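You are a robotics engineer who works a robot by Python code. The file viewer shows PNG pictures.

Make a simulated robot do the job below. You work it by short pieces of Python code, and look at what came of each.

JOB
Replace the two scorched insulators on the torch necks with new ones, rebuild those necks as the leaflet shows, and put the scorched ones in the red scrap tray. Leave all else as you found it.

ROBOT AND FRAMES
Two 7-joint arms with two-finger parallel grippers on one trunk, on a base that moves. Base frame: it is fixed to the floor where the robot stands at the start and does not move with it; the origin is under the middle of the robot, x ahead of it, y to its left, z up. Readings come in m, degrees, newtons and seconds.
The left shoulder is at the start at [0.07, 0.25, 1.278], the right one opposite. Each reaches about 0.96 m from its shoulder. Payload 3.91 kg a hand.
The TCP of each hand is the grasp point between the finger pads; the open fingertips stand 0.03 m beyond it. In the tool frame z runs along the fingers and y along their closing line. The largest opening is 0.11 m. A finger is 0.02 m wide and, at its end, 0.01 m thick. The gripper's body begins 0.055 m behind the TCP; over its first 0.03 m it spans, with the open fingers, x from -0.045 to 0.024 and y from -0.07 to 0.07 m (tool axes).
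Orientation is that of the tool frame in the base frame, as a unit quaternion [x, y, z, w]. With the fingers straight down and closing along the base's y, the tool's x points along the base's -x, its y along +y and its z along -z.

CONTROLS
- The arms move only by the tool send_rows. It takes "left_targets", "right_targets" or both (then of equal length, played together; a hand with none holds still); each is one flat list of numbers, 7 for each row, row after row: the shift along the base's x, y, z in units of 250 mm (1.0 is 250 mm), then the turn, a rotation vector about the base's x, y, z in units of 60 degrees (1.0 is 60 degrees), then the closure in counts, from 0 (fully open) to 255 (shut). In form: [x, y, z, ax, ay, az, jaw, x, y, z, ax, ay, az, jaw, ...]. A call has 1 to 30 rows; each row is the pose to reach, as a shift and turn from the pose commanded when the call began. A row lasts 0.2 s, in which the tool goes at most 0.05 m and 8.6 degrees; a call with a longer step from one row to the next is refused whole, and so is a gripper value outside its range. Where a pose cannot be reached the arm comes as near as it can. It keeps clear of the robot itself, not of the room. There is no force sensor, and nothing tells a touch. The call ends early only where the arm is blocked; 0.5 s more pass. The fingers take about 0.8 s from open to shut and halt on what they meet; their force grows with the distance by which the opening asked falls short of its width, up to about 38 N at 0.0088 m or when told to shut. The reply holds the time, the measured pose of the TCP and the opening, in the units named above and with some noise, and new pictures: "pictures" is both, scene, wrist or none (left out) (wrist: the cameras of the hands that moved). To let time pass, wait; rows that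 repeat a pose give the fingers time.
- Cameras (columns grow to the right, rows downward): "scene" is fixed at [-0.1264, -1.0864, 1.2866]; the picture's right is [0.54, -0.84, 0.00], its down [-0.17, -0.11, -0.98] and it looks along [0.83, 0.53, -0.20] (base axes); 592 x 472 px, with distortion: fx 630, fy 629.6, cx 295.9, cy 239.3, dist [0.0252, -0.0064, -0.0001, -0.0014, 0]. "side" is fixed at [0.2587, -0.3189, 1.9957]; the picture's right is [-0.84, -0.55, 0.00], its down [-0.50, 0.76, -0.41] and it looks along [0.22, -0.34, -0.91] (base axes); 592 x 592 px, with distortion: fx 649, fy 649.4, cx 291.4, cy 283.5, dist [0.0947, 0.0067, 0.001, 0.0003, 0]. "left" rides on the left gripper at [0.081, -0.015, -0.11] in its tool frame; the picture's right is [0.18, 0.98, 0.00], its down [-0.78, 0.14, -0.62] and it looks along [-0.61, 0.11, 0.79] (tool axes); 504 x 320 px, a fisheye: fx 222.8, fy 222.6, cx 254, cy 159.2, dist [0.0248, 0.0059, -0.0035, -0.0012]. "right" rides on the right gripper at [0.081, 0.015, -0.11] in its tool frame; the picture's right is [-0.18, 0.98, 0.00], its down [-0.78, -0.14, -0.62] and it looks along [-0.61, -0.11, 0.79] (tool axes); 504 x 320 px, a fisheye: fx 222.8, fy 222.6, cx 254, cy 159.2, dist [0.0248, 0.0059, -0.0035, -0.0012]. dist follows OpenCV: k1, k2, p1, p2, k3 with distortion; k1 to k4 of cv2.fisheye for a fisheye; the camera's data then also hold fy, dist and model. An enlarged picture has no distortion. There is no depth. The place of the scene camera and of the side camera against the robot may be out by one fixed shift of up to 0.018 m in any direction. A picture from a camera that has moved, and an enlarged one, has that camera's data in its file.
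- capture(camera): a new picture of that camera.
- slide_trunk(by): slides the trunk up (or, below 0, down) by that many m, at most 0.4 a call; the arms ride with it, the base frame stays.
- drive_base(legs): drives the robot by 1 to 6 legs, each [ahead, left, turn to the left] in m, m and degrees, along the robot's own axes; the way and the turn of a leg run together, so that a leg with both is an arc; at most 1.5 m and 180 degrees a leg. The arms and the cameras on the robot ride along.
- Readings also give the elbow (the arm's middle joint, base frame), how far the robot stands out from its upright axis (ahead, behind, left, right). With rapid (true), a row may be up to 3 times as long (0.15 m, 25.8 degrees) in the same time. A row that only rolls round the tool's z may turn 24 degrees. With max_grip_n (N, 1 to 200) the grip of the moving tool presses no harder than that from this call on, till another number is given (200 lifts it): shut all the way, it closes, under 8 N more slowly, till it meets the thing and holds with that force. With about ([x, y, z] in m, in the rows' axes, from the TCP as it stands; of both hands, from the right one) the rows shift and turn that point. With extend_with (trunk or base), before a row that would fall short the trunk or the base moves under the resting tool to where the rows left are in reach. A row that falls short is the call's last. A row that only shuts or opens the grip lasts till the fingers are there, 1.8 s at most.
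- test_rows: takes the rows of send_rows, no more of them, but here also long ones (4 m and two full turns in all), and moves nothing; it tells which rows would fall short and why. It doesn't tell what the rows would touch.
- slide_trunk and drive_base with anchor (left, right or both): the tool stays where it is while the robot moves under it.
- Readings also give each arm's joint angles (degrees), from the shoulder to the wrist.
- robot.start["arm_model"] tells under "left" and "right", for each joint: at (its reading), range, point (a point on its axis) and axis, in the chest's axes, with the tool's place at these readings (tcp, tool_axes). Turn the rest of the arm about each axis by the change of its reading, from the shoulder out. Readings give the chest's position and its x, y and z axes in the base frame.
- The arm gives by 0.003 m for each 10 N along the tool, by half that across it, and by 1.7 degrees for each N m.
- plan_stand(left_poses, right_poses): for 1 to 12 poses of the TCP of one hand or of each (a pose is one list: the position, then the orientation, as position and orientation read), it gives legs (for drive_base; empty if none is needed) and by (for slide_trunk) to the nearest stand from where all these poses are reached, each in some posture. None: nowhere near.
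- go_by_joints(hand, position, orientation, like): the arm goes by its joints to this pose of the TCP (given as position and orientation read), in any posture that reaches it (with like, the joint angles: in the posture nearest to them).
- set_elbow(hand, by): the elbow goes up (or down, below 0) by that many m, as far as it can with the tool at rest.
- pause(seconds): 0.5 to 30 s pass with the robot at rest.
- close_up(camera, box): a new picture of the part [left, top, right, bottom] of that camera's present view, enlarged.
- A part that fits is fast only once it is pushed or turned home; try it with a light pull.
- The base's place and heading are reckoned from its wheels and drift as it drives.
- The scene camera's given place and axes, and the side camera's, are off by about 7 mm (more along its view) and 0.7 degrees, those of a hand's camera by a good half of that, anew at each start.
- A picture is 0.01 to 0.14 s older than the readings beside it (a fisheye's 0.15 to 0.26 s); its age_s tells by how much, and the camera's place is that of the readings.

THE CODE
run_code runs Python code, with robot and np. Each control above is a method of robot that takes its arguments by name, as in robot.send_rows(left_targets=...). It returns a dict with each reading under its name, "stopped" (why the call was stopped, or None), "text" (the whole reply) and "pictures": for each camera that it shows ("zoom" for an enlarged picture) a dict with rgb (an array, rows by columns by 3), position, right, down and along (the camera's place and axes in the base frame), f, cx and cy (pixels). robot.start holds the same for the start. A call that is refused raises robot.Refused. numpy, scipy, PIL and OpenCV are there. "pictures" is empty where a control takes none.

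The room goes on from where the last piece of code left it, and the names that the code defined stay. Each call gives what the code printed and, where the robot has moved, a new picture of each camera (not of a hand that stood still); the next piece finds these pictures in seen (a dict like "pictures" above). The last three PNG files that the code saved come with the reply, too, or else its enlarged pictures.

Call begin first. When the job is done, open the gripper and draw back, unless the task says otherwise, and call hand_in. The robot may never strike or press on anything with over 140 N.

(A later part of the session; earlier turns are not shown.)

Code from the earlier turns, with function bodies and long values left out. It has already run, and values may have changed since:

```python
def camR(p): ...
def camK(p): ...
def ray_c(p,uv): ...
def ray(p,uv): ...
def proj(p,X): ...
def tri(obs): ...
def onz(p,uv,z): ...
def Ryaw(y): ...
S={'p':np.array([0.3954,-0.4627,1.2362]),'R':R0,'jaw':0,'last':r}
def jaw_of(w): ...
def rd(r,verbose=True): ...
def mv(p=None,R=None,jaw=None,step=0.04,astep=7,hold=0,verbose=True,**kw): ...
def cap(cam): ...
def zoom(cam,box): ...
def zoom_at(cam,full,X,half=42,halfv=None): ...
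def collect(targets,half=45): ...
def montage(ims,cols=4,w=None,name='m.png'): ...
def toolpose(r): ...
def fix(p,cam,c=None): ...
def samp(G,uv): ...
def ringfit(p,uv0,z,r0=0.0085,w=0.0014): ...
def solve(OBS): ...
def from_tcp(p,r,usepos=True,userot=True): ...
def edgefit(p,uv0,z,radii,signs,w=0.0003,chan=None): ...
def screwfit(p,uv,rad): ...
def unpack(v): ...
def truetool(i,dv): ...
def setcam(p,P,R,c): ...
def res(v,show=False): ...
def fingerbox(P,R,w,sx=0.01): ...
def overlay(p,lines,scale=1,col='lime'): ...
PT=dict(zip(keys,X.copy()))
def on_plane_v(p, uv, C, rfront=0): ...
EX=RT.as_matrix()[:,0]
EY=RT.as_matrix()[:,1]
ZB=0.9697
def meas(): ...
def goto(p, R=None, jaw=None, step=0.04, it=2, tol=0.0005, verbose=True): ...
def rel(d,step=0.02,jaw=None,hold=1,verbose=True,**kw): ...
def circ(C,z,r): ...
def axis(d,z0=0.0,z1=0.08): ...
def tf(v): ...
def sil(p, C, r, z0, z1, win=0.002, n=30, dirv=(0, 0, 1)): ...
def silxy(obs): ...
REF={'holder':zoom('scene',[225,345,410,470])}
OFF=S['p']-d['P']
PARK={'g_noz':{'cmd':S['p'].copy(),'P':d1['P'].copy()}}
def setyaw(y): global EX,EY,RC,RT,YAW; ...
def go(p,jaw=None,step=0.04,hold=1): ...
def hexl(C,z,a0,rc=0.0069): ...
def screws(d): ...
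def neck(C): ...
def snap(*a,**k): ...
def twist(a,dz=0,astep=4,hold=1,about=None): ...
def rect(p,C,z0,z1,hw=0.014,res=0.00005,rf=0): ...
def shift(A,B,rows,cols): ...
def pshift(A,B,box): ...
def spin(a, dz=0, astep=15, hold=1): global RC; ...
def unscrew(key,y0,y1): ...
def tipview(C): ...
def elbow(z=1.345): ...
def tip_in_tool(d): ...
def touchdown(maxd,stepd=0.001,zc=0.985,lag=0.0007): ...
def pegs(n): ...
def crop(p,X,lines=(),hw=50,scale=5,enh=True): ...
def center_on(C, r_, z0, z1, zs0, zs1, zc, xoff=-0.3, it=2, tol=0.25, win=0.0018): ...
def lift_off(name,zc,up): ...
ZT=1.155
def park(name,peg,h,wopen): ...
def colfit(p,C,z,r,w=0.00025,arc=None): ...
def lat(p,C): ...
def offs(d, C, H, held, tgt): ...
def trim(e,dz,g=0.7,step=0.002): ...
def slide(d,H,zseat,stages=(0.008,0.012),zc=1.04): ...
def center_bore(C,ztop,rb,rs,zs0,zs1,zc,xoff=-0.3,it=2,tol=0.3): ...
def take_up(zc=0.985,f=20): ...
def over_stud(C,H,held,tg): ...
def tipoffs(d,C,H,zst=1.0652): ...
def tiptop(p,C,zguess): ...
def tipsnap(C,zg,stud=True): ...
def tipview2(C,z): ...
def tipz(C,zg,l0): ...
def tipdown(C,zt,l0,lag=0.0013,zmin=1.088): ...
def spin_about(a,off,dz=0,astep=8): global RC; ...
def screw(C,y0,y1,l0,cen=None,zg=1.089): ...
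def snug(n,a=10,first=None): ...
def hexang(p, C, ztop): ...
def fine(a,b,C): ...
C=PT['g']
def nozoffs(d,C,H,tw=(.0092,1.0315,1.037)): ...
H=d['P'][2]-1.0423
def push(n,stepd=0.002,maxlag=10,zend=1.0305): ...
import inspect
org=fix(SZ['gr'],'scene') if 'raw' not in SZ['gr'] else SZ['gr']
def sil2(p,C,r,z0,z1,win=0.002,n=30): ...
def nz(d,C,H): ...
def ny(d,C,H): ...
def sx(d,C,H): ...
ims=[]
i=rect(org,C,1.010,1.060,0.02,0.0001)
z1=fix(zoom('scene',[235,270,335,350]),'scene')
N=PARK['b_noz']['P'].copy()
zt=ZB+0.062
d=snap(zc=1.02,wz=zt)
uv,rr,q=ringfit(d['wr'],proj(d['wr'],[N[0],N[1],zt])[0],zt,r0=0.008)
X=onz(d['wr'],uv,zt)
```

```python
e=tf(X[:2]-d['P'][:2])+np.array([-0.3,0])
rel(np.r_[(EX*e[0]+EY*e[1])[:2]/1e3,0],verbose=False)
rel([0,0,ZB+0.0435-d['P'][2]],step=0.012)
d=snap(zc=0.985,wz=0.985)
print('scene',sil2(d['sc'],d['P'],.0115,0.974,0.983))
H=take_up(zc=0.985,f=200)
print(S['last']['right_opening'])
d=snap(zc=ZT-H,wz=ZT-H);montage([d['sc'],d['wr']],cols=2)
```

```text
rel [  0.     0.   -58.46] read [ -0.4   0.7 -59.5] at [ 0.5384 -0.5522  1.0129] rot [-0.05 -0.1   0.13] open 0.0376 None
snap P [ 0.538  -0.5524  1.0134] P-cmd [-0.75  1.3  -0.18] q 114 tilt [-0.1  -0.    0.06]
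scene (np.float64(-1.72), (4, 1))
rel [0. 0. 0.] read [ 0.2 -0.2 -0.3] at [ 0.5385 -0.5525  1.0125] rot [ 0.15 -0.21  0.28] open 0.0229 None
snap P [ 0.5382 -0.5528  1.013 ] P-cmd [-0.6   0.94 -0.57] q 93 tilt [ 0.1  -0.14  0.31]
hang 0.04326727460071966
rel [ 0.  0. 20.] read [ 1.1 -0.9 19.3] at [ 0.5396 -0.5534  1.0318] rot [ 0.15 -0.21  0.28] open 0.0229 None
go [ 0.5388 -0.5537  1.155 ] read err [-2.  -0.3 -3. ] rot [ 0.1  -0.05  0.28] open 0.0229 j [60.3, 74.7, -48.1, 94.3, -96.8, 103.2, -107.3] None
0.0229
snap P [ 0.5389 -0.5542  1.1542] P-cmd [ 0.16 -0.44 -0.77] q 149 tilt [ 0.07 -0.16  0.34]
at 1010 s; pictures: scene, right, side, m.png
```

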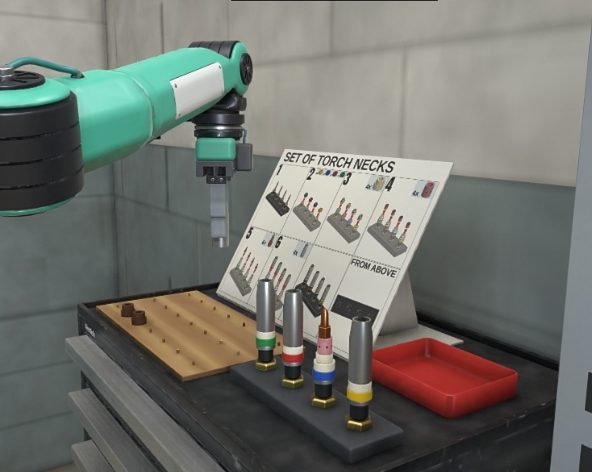

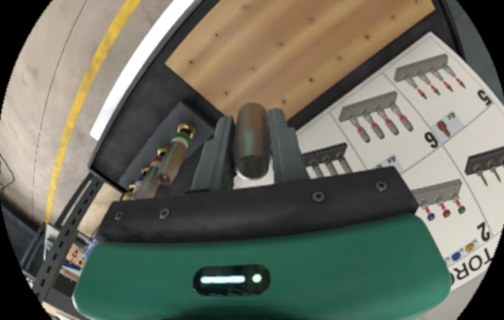

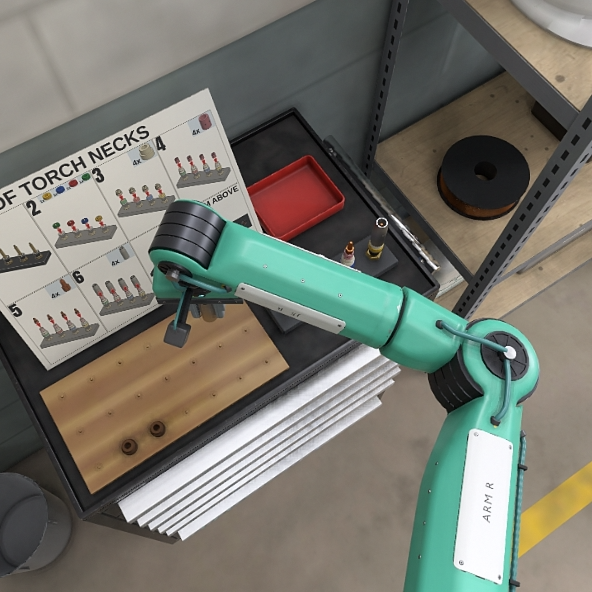

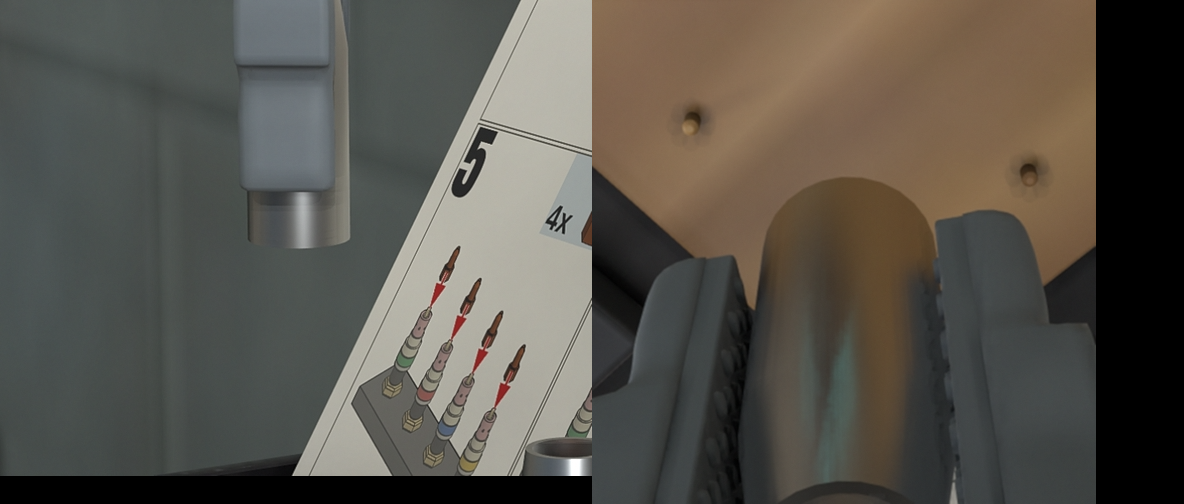

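```python
A=d['P']+d['R'][:,2]*H;zb=d['P'][2]-H
print('held vs tool (scene)',sil2(d['sc'],A,.0115,zb+.001,zb+.009),sil2(d['sc'],A,.0115,zb+.025,zb+.035))
C=PT['b'].copy()
go([C[0],C[1],ZT]);go([C[0],C[1],1.093+H],step=0.008)
d=snap(zc=1.06,wz=1.06);nz(d,C,H);ny(d,C,H)
i=rect(d['sc'],C,1.010,1.110,0.02,0.0001);i[:,200]=[255,255,0]
j=rect(d['wr'],C,1.010,1.110,0.02,0.0001);j[:,200]=[255,255,0]
montage([i,j,d['wr']['rgb']],cols=3)
```

```text
held vs tool (scene) (np.float64(-0.16), (21, 32)) (np.float64(0.08), (2, 39))
go [ 0.4324 -0.7809  1.155 ] read err [-0.8  1.6 -0.2] rot [ 0.05 -0.16  0.28] open 0.0229 j [52.5, 91.8, -48.3, 74.3, -90.1, 94.1, -140.4] None
go [ 0.4324 -0.7809  1.1363] read err [-1.  -0.2 -0.2] rot [ 0.15 -0.21  0.28] open 0.0229 j [50.9, 91.9, -49.8, 74.4, -89.0, 91.1, -140.3] None
snap P [ 0.432  -0.781   1.1358] P-cmd [-0.41 -0.08 -0.45] q 171 tilt [ 0.11 -0.14  0.35]
   underside 1.0925 nozzle (np.float64(-0.28), (15, 31)) flange (np.float64(0.36), (79, 61)) hand lag tool [ 0.16 -0.38] z -0.45
   wrist: nozzle (np.float64(0.0), (22, 14)) flange (np.float64(-0.24), (62, 78)) ring (np.float64(0.16), (26, 31))
at 1013 s; pictures: scene, right, side, m.png
```

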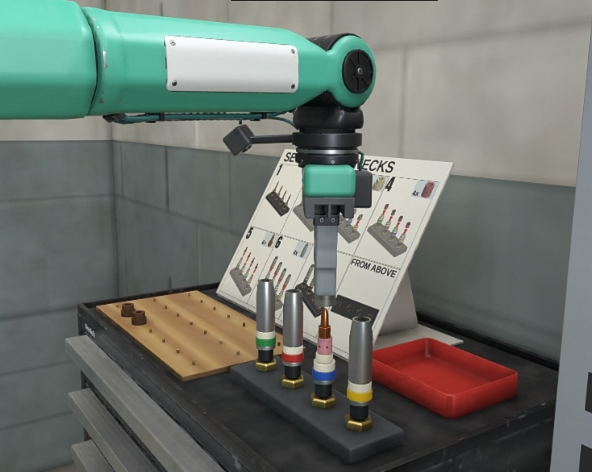

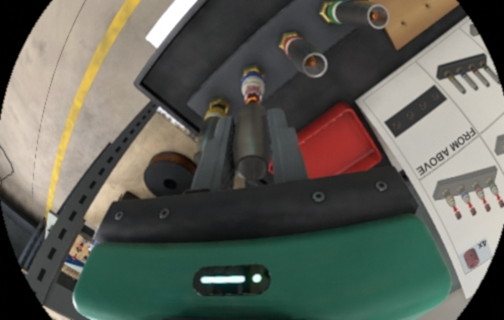

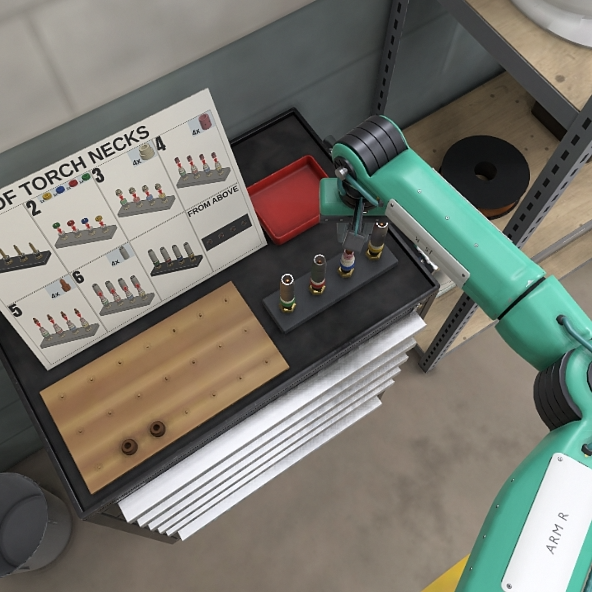

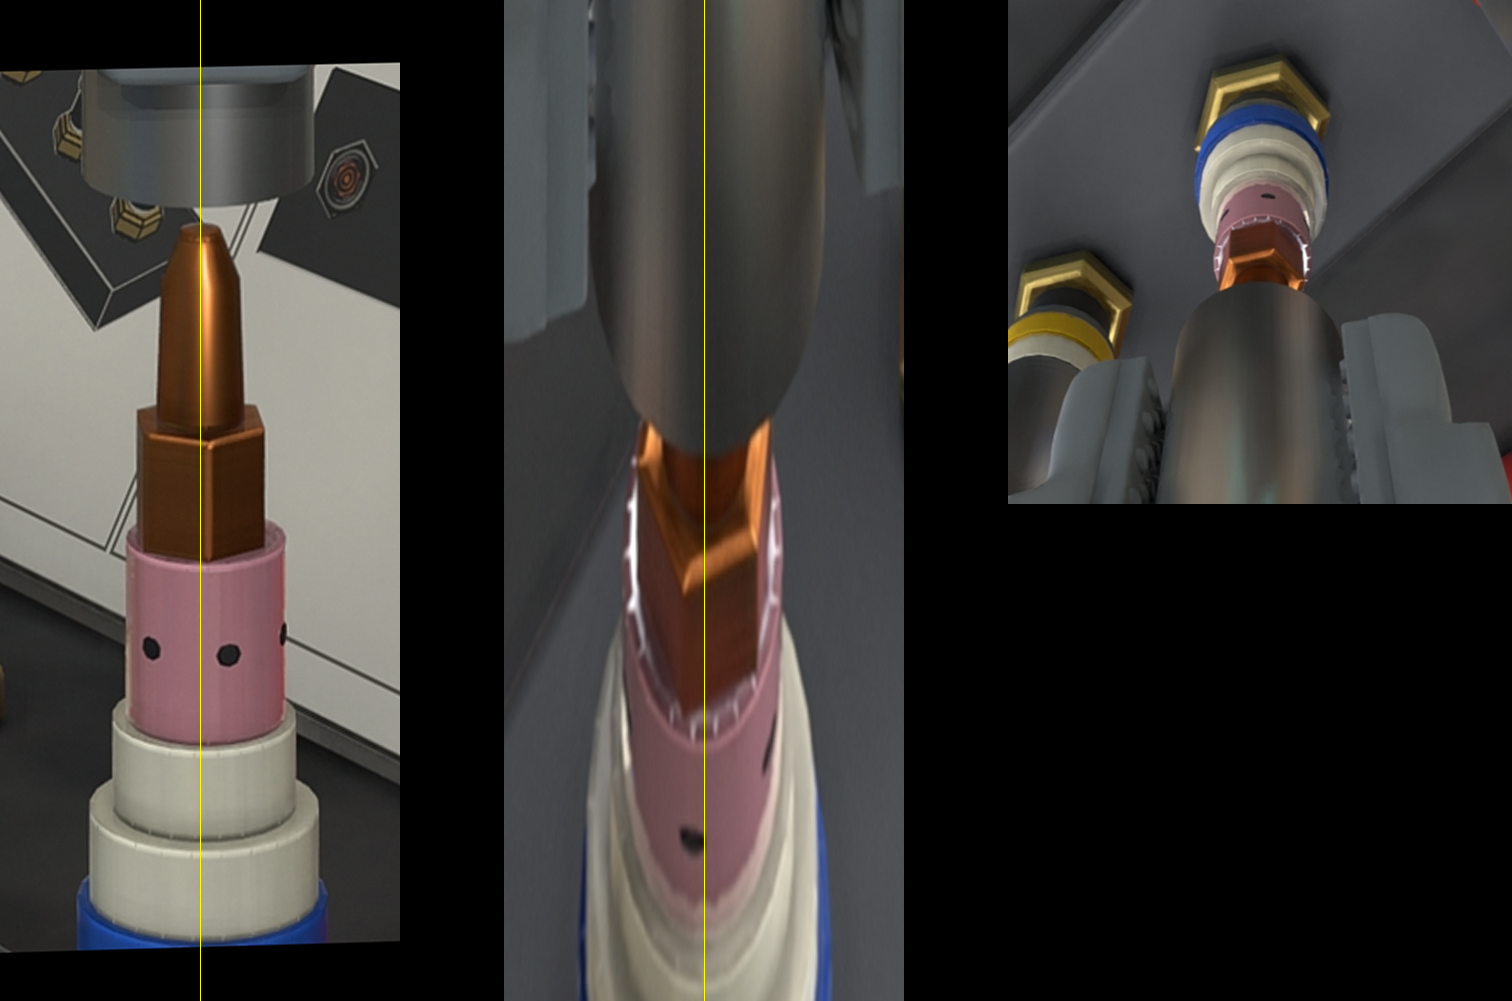

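```python
rel(-EX*0.0007+EY*0.0004+np.array([0,0,-0.02]),step=0.005,verbose=False)
d=snap(zc=1.055,wz=1.05);nz(d,C,H);ny(d,C,H)
ex=sx(d,C,H);print(ex)
rel(EX*np.clip(ex,-1,1)*0.0007+np.array([0,0,1.060-(d['P'][2]-H)]),step=0.003,verbose=False)
d=snap(zc=1.05,wz=1.045);nz(d,C,H);ny(d,C,H)
i=rect(d['sc'],C,1.010,1.080,0.02,0.00008);i[:,250]=[255,255,0]
j=rect(d['wr'],C,1.000,1.070,0.02,0.00008);j[:,250]=[255,255,0]
montage([i,j,d['wr']['rgb']],cols=3)
```

```text
snap P [ 0.433  -0.7814  1.1161] P-cmd [-0.12 -0.15 -0.21] q 156 tilt [ 0.1  -0.17  0.31]
   underside 1.0728 nozzle (np.float64(0.56), (51, 94)) flange (np.float64(0.36), (81, 61)) hand lag tool [-0.06 -0.18] z -0.21
   wrist: nozzle (np.float64(-0.52), (45, 25)) flange (np.float64(-0.8), (69, 78)) ring (np.float64(-0.4), (27, 32))
0.20000000000000007
snap P [ 0.4329 -0.7812  1.1033] P-cmd [-0.17  0.   -0.19] q 148 tilt [ 0.13 -0.16  0.32]
   underside 1.06 nozzle (np.float64(0.28), (96, 78)) flange (np.float64(0.36), (74, 55)) hand lag tool [ 0.09 -0.14] z -0.19
   wrist: nozzle (np.float64(-0.44), (20, 18)) flange (np.float64(-0.04), (73, 90)) ring (np.float64(0.36), (25, 34))
at 1017 s; pictures: scene, right, side, m.png
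```

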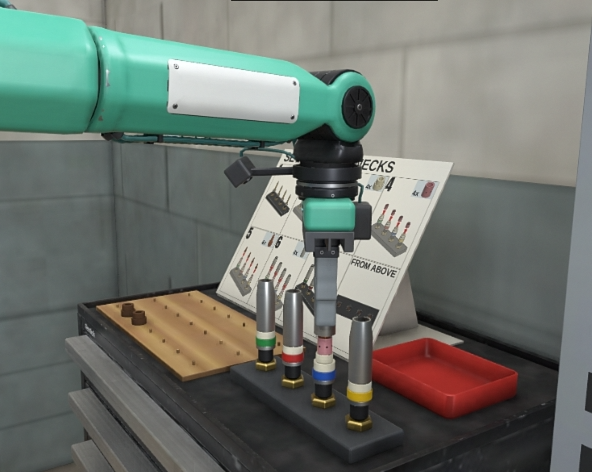

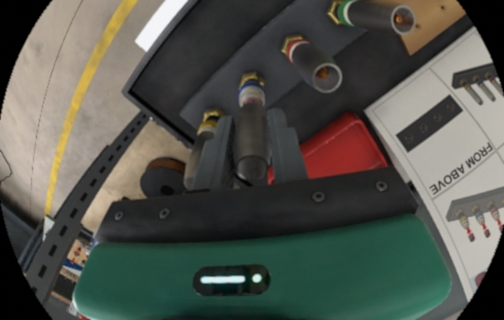

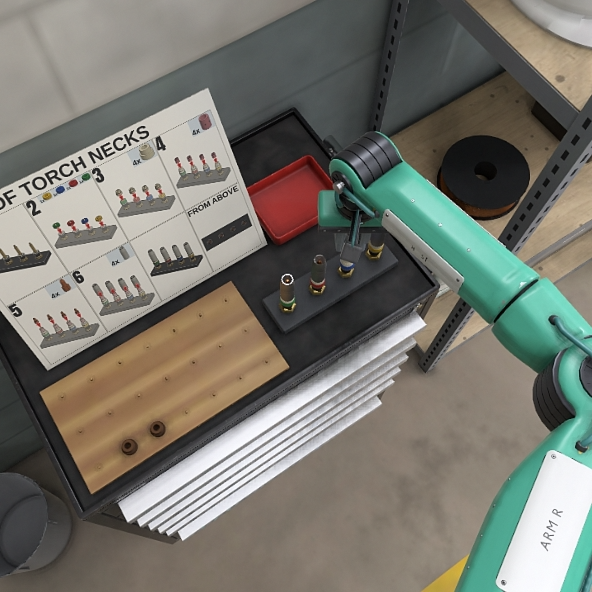

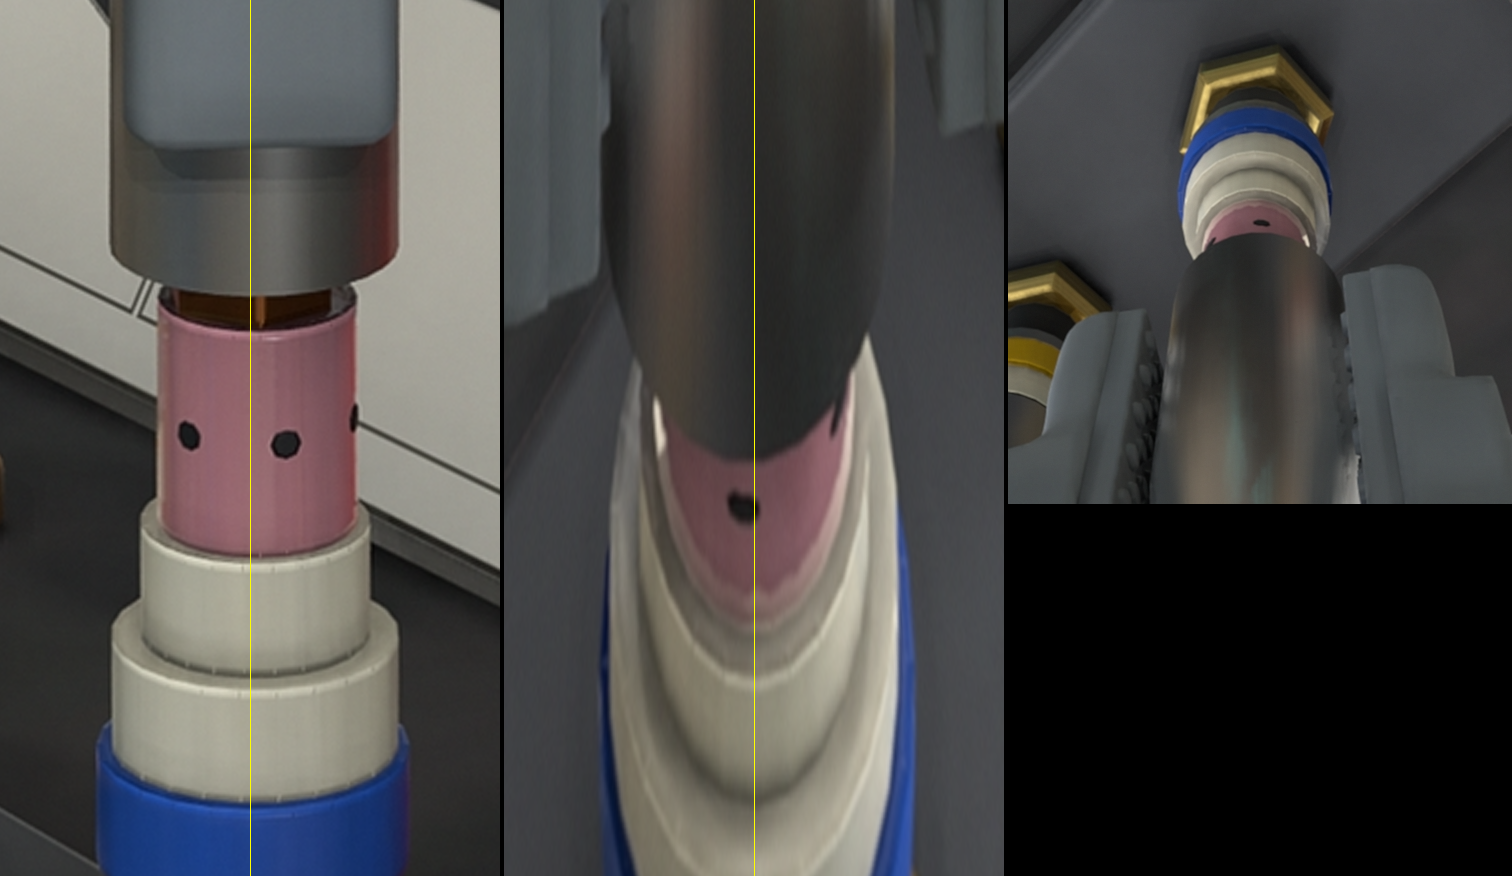

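```python
rel(-EY*0.0004-EX*0.0001,verbose=False);ims=[]
lagf=lambda d:(d['P']-S['p']+OFF)[2]*1e3
for k in range(8):
    if k and lagf(d)>2.5: spin(-5,-0.0015,2.5);spin(5,-0.001,2.5)
    else: rel([0,0,-0.003],step=0.001,verbose=False)
    d=snap(zc=1.045,wz=1.04);nz(d,C,H);ny(d,C,H)
    i=rect(d['sc'],C,1.015,1.065,0.02,0.0001);i[:,200]=[255,255,0];ims.append(i)
    if d['P'][2]-H<1.044 or lagf(d)>8:break
i=rect(d['wr'],C,1.005,1.055,0.02,0.0001);i[:,200]=[255,255,0]
montage(ims[-3:]+[i],cols=4)
```

```text
snap P [ 0.4329 -0.7811  1.0998] P-cmd [ 0.19  0.36 -0.7 ] q 145 tilt [ 0.08 -0.14  0.33]
   underside 1.0565 nozzle (np.float64(0.24), (95, 74)) flange (np.float64(0.36), (73, 55)) hand lag tool [0.2  0.36] z -0.7
   wrist: nozzle (np.float64(-0.52), (20, 12)) flange (np.float64(-0.48), (64, 91)) ring (np.float64(-0.04), (29, 35))
snap P [ 0.4327 -0.7817  1.0974] P-cmd [-0.05 -0.26 -0.07] q 146 tilt [ 0.13 -0.17  0.34]
   underside 1.0541 nozzle (np.float64(0.72), (92, 73)) flange (np.float64(0.4), (79, 55)) hand lag tool [-0.19 -0.19] z -0.07
   wrist: nozzle (np.float64(-0.16), (45, 10)) flange (np.float64(-0.16), (70, 84)) ring (np.float64(0.24), (27, 33))
snap P [ 0.4321 -0.7812  1.0949] P-cmd [-0.63  0.25  0.44] q 142 tilt [ 0.11 -0.2   0.3 ]
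   underside 1.0517 nozzle (np.float64(0.04), (82, 71)) flange (np.float64(0.4), (78, 54)) hand lag tool [ 0.56 -0.39] z 0.44
   wrist: nozzle (np.float64(-0.08), (40, 10)) flange (np.float64(-0.24), (70, 77)) ring (np.float64(0.16), (30, 34))
snap P [ 0.4326 -0.7813  1.0937] P-cmd [-0.18  0.2   2.25] q 143 tilt [ 0.13 -0.09  0.3 ]
   underside 1.0505 nozzle (np.float64(0.2), (79, 72)) flange (np.float64(0.36), (72, 53)) hand lag tool [ 0.26 -0.04] z 2.25
   wrist: nozzle (np.float64(-0.36), (33, 10)) flange (np.float64(-0.36), (71, 83)) ring (np.float64(0.04), (31, 35))
snap P [ 0.4327 -0.7813  1.089 ] P-cmd [-0.06  0.18  0.56] q 136 tilt [ 0.01 -0.26  0.31]
   underside 1.0458 nozzle (np.float64(0.32), (51, 73)) flange (np.float64(0.36), (73, 54)) hand lag tool [0.18 0.05] z 0.56
   wrist: nozzle (np.float64(-0.56), (38, 9)) flange (np.float64(-0.52), (64, 90)) ring (np.float64(-0.12), (28, 33))
snap P [ 0.432  -0.7813  1.0879] P-cmd [-0.77  0.19  2.47] q 138 tilt [-0.05 -0.19  0.29]
   underside 1.0447 nozzle (np.float64(0.08), (47, 72)) flange (np.float64(0.4), (76, 54)) hand lag tool [ 0.58 -0.55] z 2.47
   wrist: nozzle (np.float64(0.16), (30, 11)) flange (np.float64(0.08), (62, 88)) ring (np.float64(0.48), (25, 37))
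snap P [ 0.4322 -0.7809  1.0865] P-cmd [-0.51  0.56  3.98] q 136 tilt [-0.17 -0.23  0.27]
   underside 1.0432 nozzle (np.float64(-0.12), (47, 63)) flange (np.float64(0.36), (73, 53)) hand lag tool [ 0.75 -0.13] z 3.98
   wrist: nozzle (np.float64(-0.24), (36, 11)) flange (np.float64(-0.44), (65, 81)) ring (np.float64(-0.04), (30, 39))
at 1028 s; pictures: scene, right, side, m.png
```

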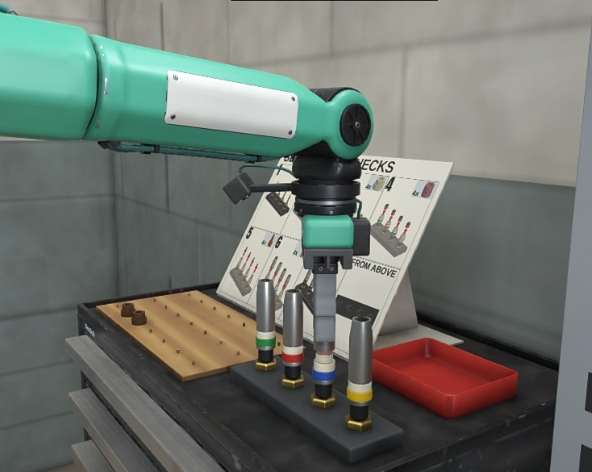

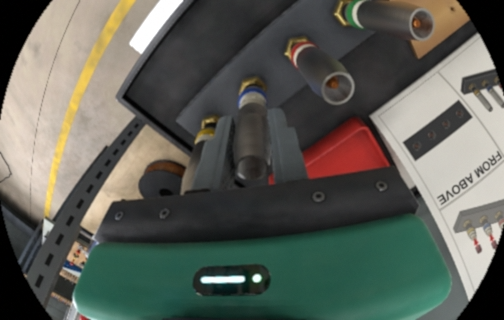

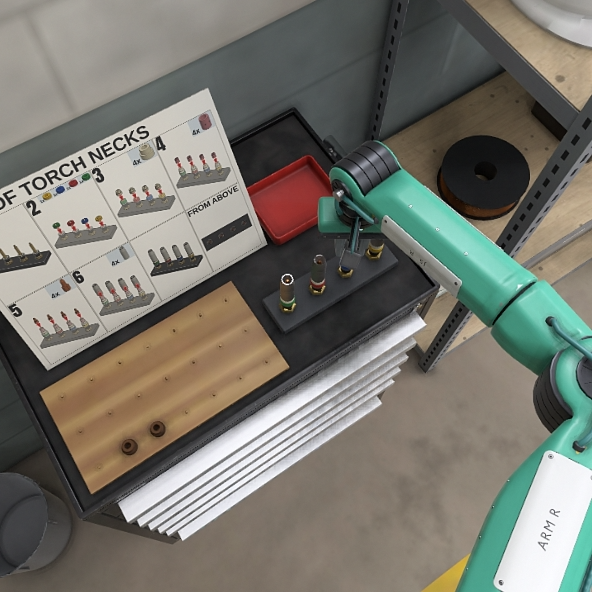

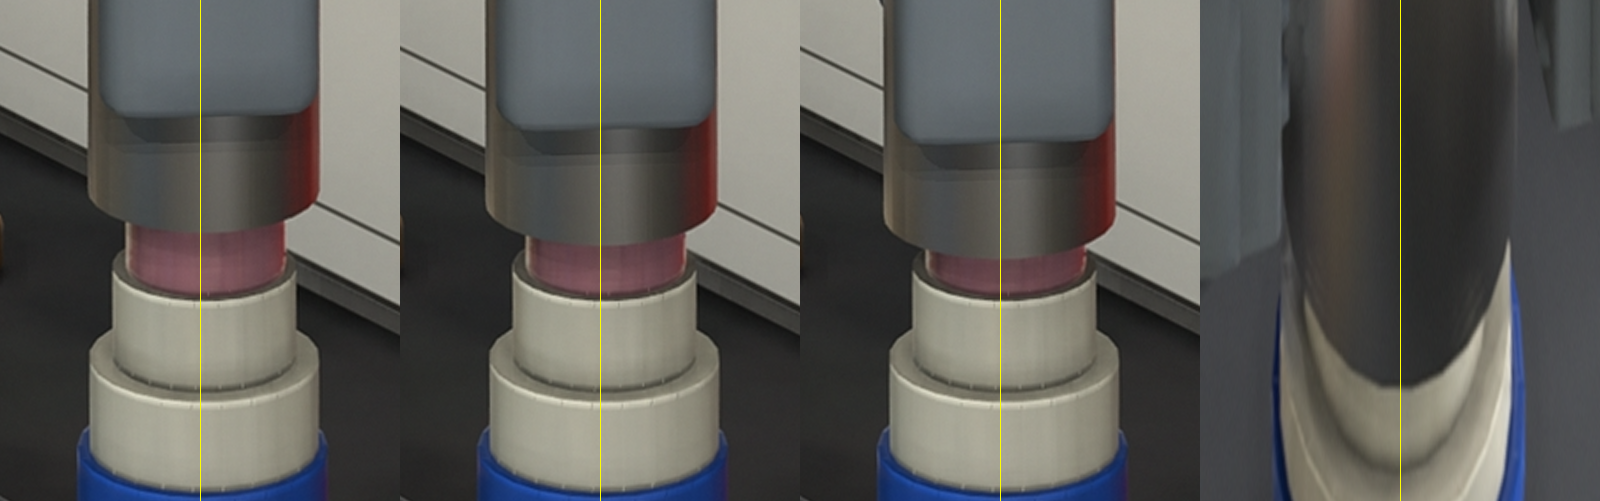

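```python
rel(-EX*0.0003+EY*0.0001,verbose=False);ims=[]
for k in range(5):
    spin(-5,-0.0012,2.5);spin(5,-0.0008,2.5)
    d=snap(zc=1.04,wz=1.035);nz(d,C,H);ny(d,C,H)
    i=rect(d['sc'],C,1.010,1.060,0.02,0.0001);i[:,200]=[255,255,0];ims.append(i)
    if d['P'][2]-H<1.034 or lagf(d)>7.5:break
montage(ims[-4:],cols=4)
```

```text
spin to -62.0 rot [-0.12 -0.2   0.56] at [ 0.4328 -0.7797  1.0848] open 0.0229 j7 -136.0
spin to -57.0 rot [ 0.25 -0.26  0.13] at [ 0.4325 -0.7801  1.0845] open 0.0229 j7 -140.4
snap P [ 0.4324 -0.7811  1.0841] P-cmd [-0.64  0.56  3.64] q 132 tilt [ 0.15 -0.22  0.09]
   underside 1.0409 nozzle (np.float64(0.04), (49, 62)) flange (np.float64(0.36), (73, 52)) hand lag tool [ 0.82 -0.23] z 3.64
   wrist: nozzle (np.float64(-0.32), (33, 10)) flange (np.float64(-0.44), (42, 71)) ring (np.float64(-0.04), (29, 35))
spin to -62.0 rot [ 0.26 -0.02  0.66] at [ 0.4336 -0.781   1.0821] open 0.0229 j7 -136.0
spin to -57.0 rot [ 0.1  -0.05 -0.13] at [ 0.4327 -0.7816  1.0816] open 0.0229 j7 -140.3
snap P [ 0.4325 -0.7812  1.0813] P-cmd [-0.51  0.51  2.85] q 134 tilt [ 0.08  0.   -0.05]
   underside 1.0381 nozzle (np.float64(0.0), (65, 57)) flange (np.float64(0.4), (76, 51)) hand lag tool [ 0.71 -0.15] z 2.85
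   wrist: nozzle (np.float64(-0.32), (31, 11)) flange (np.float64(-0.44), (40, 81)) ring (np.float64(-0.04), (30, 36))
spin to -62.0 rot [-0.22 -0.14  0.56] at [ 0.4323 -0.7802  1.0801] open 0.0229 j7 -135.7
spin to -57.0 rot [-0.26 -0.25  0.03] at [ 0.4314 -0.78    1.0798] open 0.0229 j7 -140.0
snap P [ 0.4323 -0.7812  1.0795] P-cmd [-0.7  0.5  3. ] q 134 tilt [-0.28 -0.26  0.01]
   underside 1.0362 nozzle (np.float64(0.16), (58, 48)) flange (np.float64(0.36), (72, 50)) hand lag tool [ 0.8  -0.31] z 3.0
   wrist: nozzle (np.float64(-0.2), (40, 9)) flange (np.float64(-0.24), (43, 90)) ring (np.float64(0.16), (24, 36))
spin to -62.0 rot [-0.18 -0.29  0.66] at [ 0.4325 -0.7804  1.0783] open 0.0229 j7 -135.8
spin to -57.0 rot [-0.06 -0.36 -0.13] at [ 0.4341 -0.7809  1.0769] open 0.0229 j7 -140.1
snap P [ 0.4326 -0.7809  1.0772] P-cmd [-0.37  0.74  2.76] q 131 tilt [-0.12 -0.31 -0.08]
   underside 1.034 nozzle (np.float64(0.16), (58, 36)) flange (np.float64(0.36), (73, 50)) hand lag tool [0.82 0.1 ] z 2.76
   wrist: nozzle (np.float64(-0.68), (33, 11)) flange (np.float64(-0.68), (55, 82)) ring (np.float64(-0.24), (33, 36))
at 1036 s; pictures: scene, right, side, m.png
```

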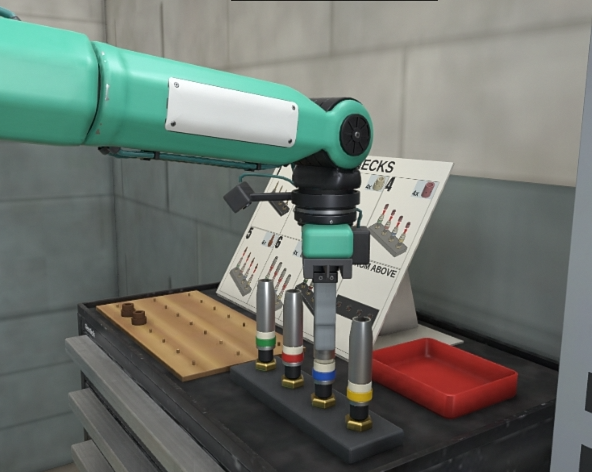

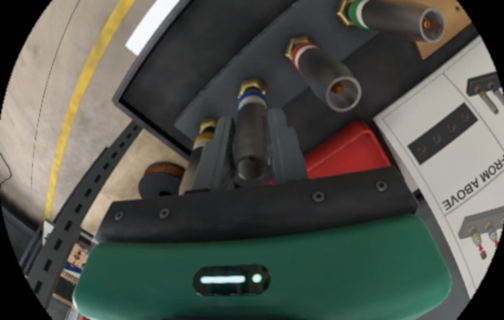

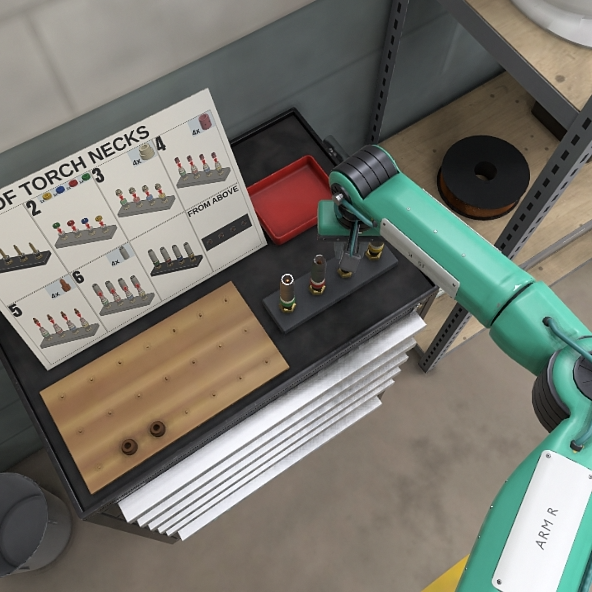

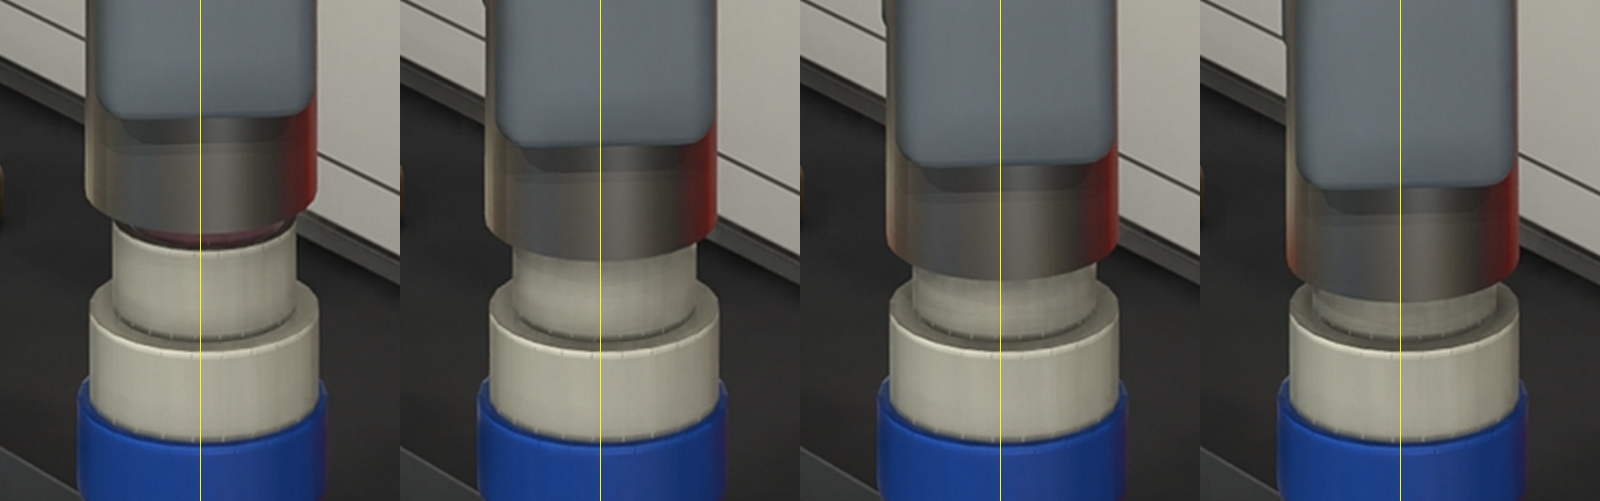

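```python
rel(EX*0.0003,verbose=False);ims=[];zprev=d['P'][2]
for k in range(5):
    spin(-5,-0.0012,2.5);spin(5,-0.0008,2.5)
    d=snap(zc=1.04,wz=1.035);nz(d,C,H)
    i=rect(d['sc'],C,1.010,1.060,0.02,0.0001);i[:,200]=[255,255,0];ims.append(i)
    if zprev-d['P'][2]<0.0003 or lagf(d)>7:break
    zprev=d['P'][2]
montage(ims[-4:],cols=4)
```

```text
spin to -62.0 rot [-0.18 -0.29  0.41] at [ 0.4323 -0.7814  1.0758] open 0.0229 j7 -135.7
spin to -57.0 rot [ 0.05 -0.16  0.03] at [ 0.4329 -0.7814  1.0745] open 0.0229 j7 -140.6
snap P [ 0.4325 -0.7813  1.0754] P-cmd [-0.35  0.12  2.9 ] q 130 tilt [ 0.03 -0.13  0.12]
   underside 1.0321 nozzle (np.float64(0.08), (49, 29)) flange (np.float64(0.4), (76, 48)) hand lag tool [ 0.29 -0.22] z 2.9
spin to -62.0 rot [ 0.04 -0.16  0.56] at [ 0.4312 -0.7802  1.074 ] open 0.0229 j7 -135.9
spin to -57.0 rot [ 0.05 -0.16 -0.13] at [ 0.4321 -0.7807  1.0734] open 0.0229 j7 -140.2
snap P [ 0.4324 -0.7811  1.0734] P-cmd [-0.43  0.3   2.97] q 129 tilt [-0.02 -0.11 -0.12]
   underside 1.0302 nozzle (np.float64(0.04), (36, 22)) flange (np.float64(0.4), (73, 48)) hand lag tool [ 0.49 -0.2 ] z 2.97
spin to -62.0 rot [-0.06 -0.1   0.51] at [ 0.4326 -0.7813  1.0718] open 0.0229 j7 -135.9
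spin to -57.0 rot [ 0.1  -0.05 -0.23] at [ 0.4328 -0.7815  1.0718] open 0.0229 j7 -140.1
snap P [ 0.4325 -0.7812  1.0723] P-cmd [-0.31  0.22  3.85] q 127 tilt [ 0.07 -0.06 -0.08]
   underside 1.0291 nozzle (np.float64(0.24), (31, 18)) flange (np.float64(0.4), (71, 49)) hand lag tool [ 0.35 -0.14] z 3.85
spin to -62.0 rot [ 0.1  -0.06  0.66] at [ 0.4326 -0.7814  1.0718] open 0.0229 j7 -136.1
spin to -57.0 rot [ 0.1  -0.05 -0.49] at [ 0.4326 -0.7815  1.0718] open 0.0229 j7 -140.1
snap P [ 0.4324 -0.7812  1.0723] P-cmd [-0.42  0.24  5.82] q 127 tilt [ 0.07 -0.07 -0.26]
   underside 1.029 nozzle (np.float64(0.08), (35, 17)) flange (np.float64(0.4), (68, 49)) hand lag tool [ 0.43 -0.22] z 5.82
at 1044 s; pictures: scene, right, side, m.png
```

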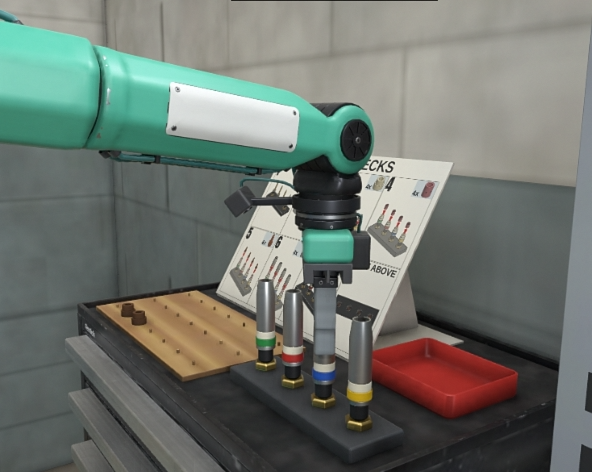

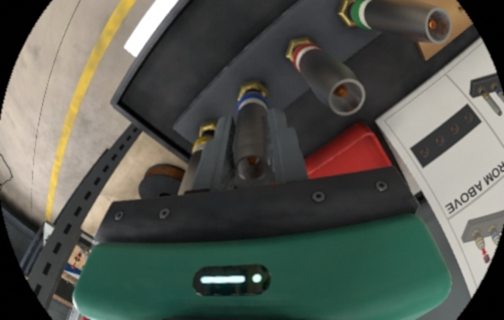

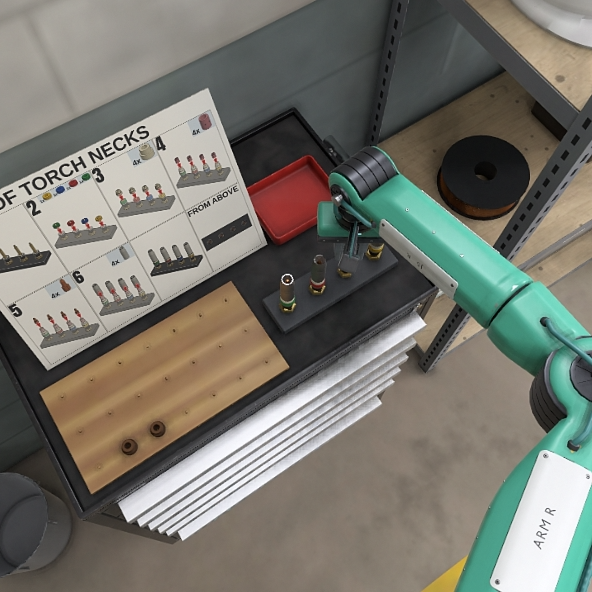

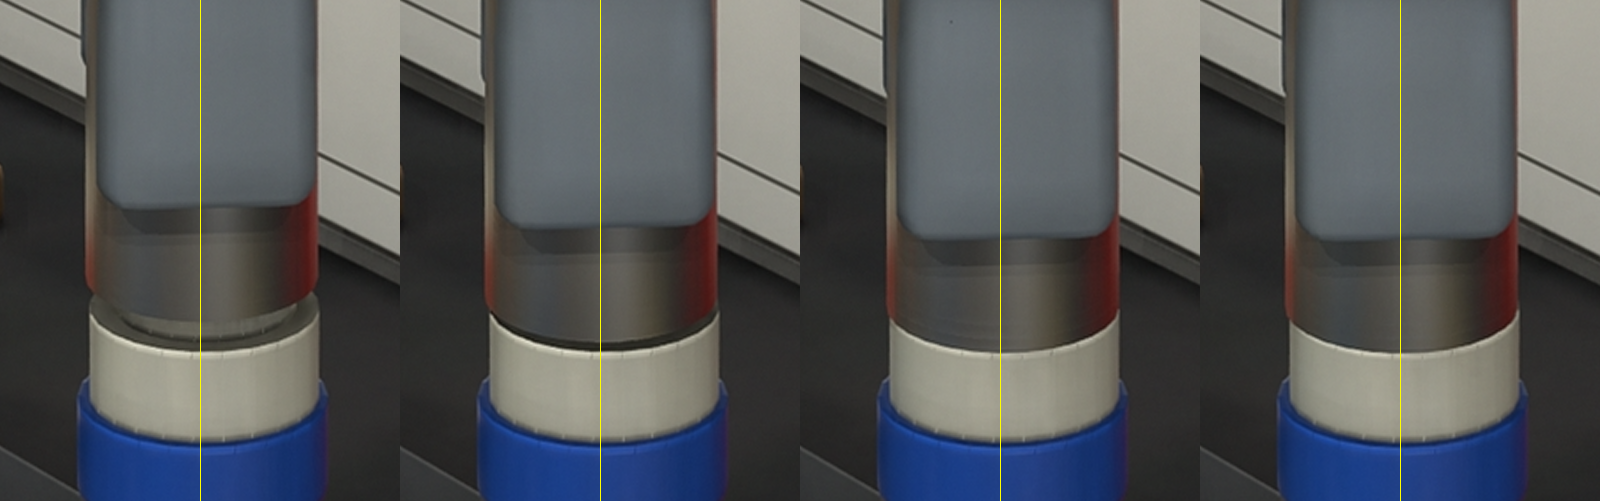

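```python
ims=[]
for dz in (0.0063,0.0015):
    rel([0,0,dz],step=0.002,verbose=False)
    d=snap(zc=1.04,wz=1.035);nz(d,C,H)
    i=rect(d['sc'],C,1.010,1.060,0.02,0.0001);i[:,200]=[255,255,0];ims.append(i)
montage(ims,cols=2)
```

```text
snap P [ 0.4324 -0.7812  1.0723] P-cmd [-0.4   0.23 -0.47] q 128 tilt [ 0.1  -0.06  0.07]
   underside 1.029 nozzle (np.float64(0.08), (34, 18)) flange (np.float64(0.4), (69, 49)) hand lag tool [ 0.41 -0.21] z -0.47
snap P [ 0.4325 -0.7811  1.0723] P-cmd [-0.36  0.27 -1.96] q 128 tilt [ 0.16 -0.07  0.03]
   underside 1.0291 nozzle (np.float64(0.04), (37, 16)) flange (np.float64(0.36), (68, 48)) hand lag tool [ 0.42 -0.16] z -1.96
at 1047 s; pictures: scene, side, m.png
```

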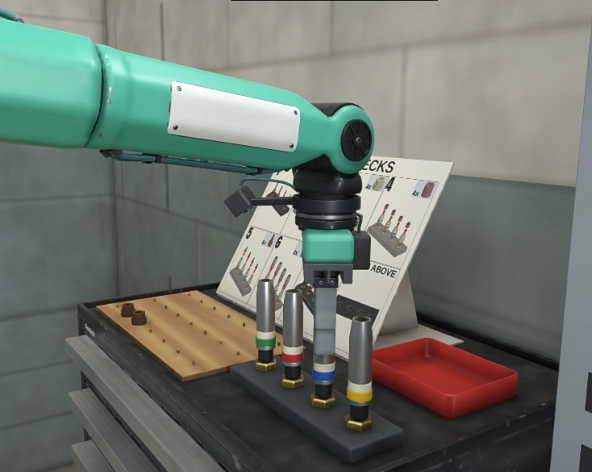

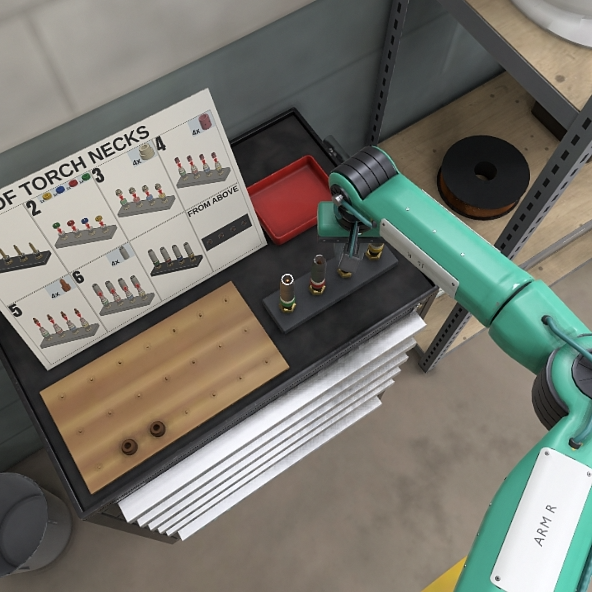

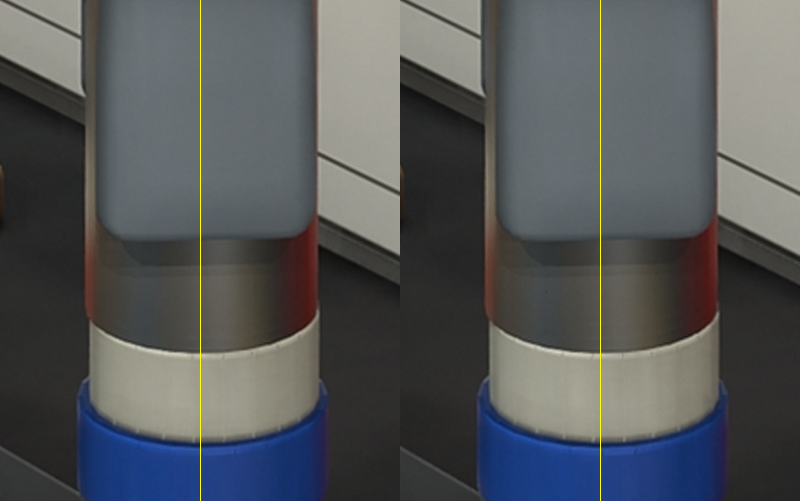

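```python
rel([0,0,-0.0018],step=0.002,verbose=False)
rel([0,0,0],jaw=jaw_of(0.036),hold=3)
rel([0,0,0.03],step=0.008)
go([C[0],C[1],1.145])
N=PARK['g_old']['P'].copy()
go([0.50,-0.60,1.145]);go([N[0],N[1],1.145]);go([N[0],N[1],1.06],step=0.02)
ts=fix(zoom('scene',[345,300,535,450]),'scene');td=fix(zoom('side',[215,120,385,290]),'side')
montage([ts,td],cols=2)
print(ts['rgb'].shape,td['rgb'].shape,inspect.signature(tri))
```

```text
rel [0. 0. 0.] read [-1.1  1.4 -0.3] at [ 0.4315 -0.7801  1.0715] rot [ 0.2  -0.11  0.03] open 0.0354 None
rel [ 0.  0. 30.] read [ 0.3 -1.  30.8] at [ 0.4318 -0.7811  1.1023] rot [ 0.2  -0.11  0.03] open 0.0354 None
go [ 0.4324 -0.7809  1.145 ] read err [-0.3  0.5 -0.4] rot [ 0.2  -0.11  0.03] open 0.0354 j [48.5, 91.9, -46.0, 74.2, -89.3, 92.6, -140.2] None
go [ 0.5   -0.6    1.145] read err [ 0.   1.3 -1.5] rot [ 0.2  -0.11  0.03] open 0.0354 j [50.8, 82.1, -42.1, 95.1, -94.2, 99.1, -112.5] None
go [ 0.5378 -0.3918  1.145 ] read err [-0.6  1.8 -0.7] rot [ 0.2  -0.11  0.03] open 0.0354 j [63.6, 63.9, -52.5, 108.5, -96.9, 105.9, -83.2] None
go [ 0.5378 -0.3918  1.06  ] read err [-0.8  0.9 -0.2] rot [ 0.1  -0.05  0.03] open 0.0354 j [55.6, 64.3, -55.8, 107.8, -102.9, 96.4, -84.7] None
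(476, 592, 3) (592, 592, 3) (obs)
at 1056 s; pictures: scene, right, side, m.png
```

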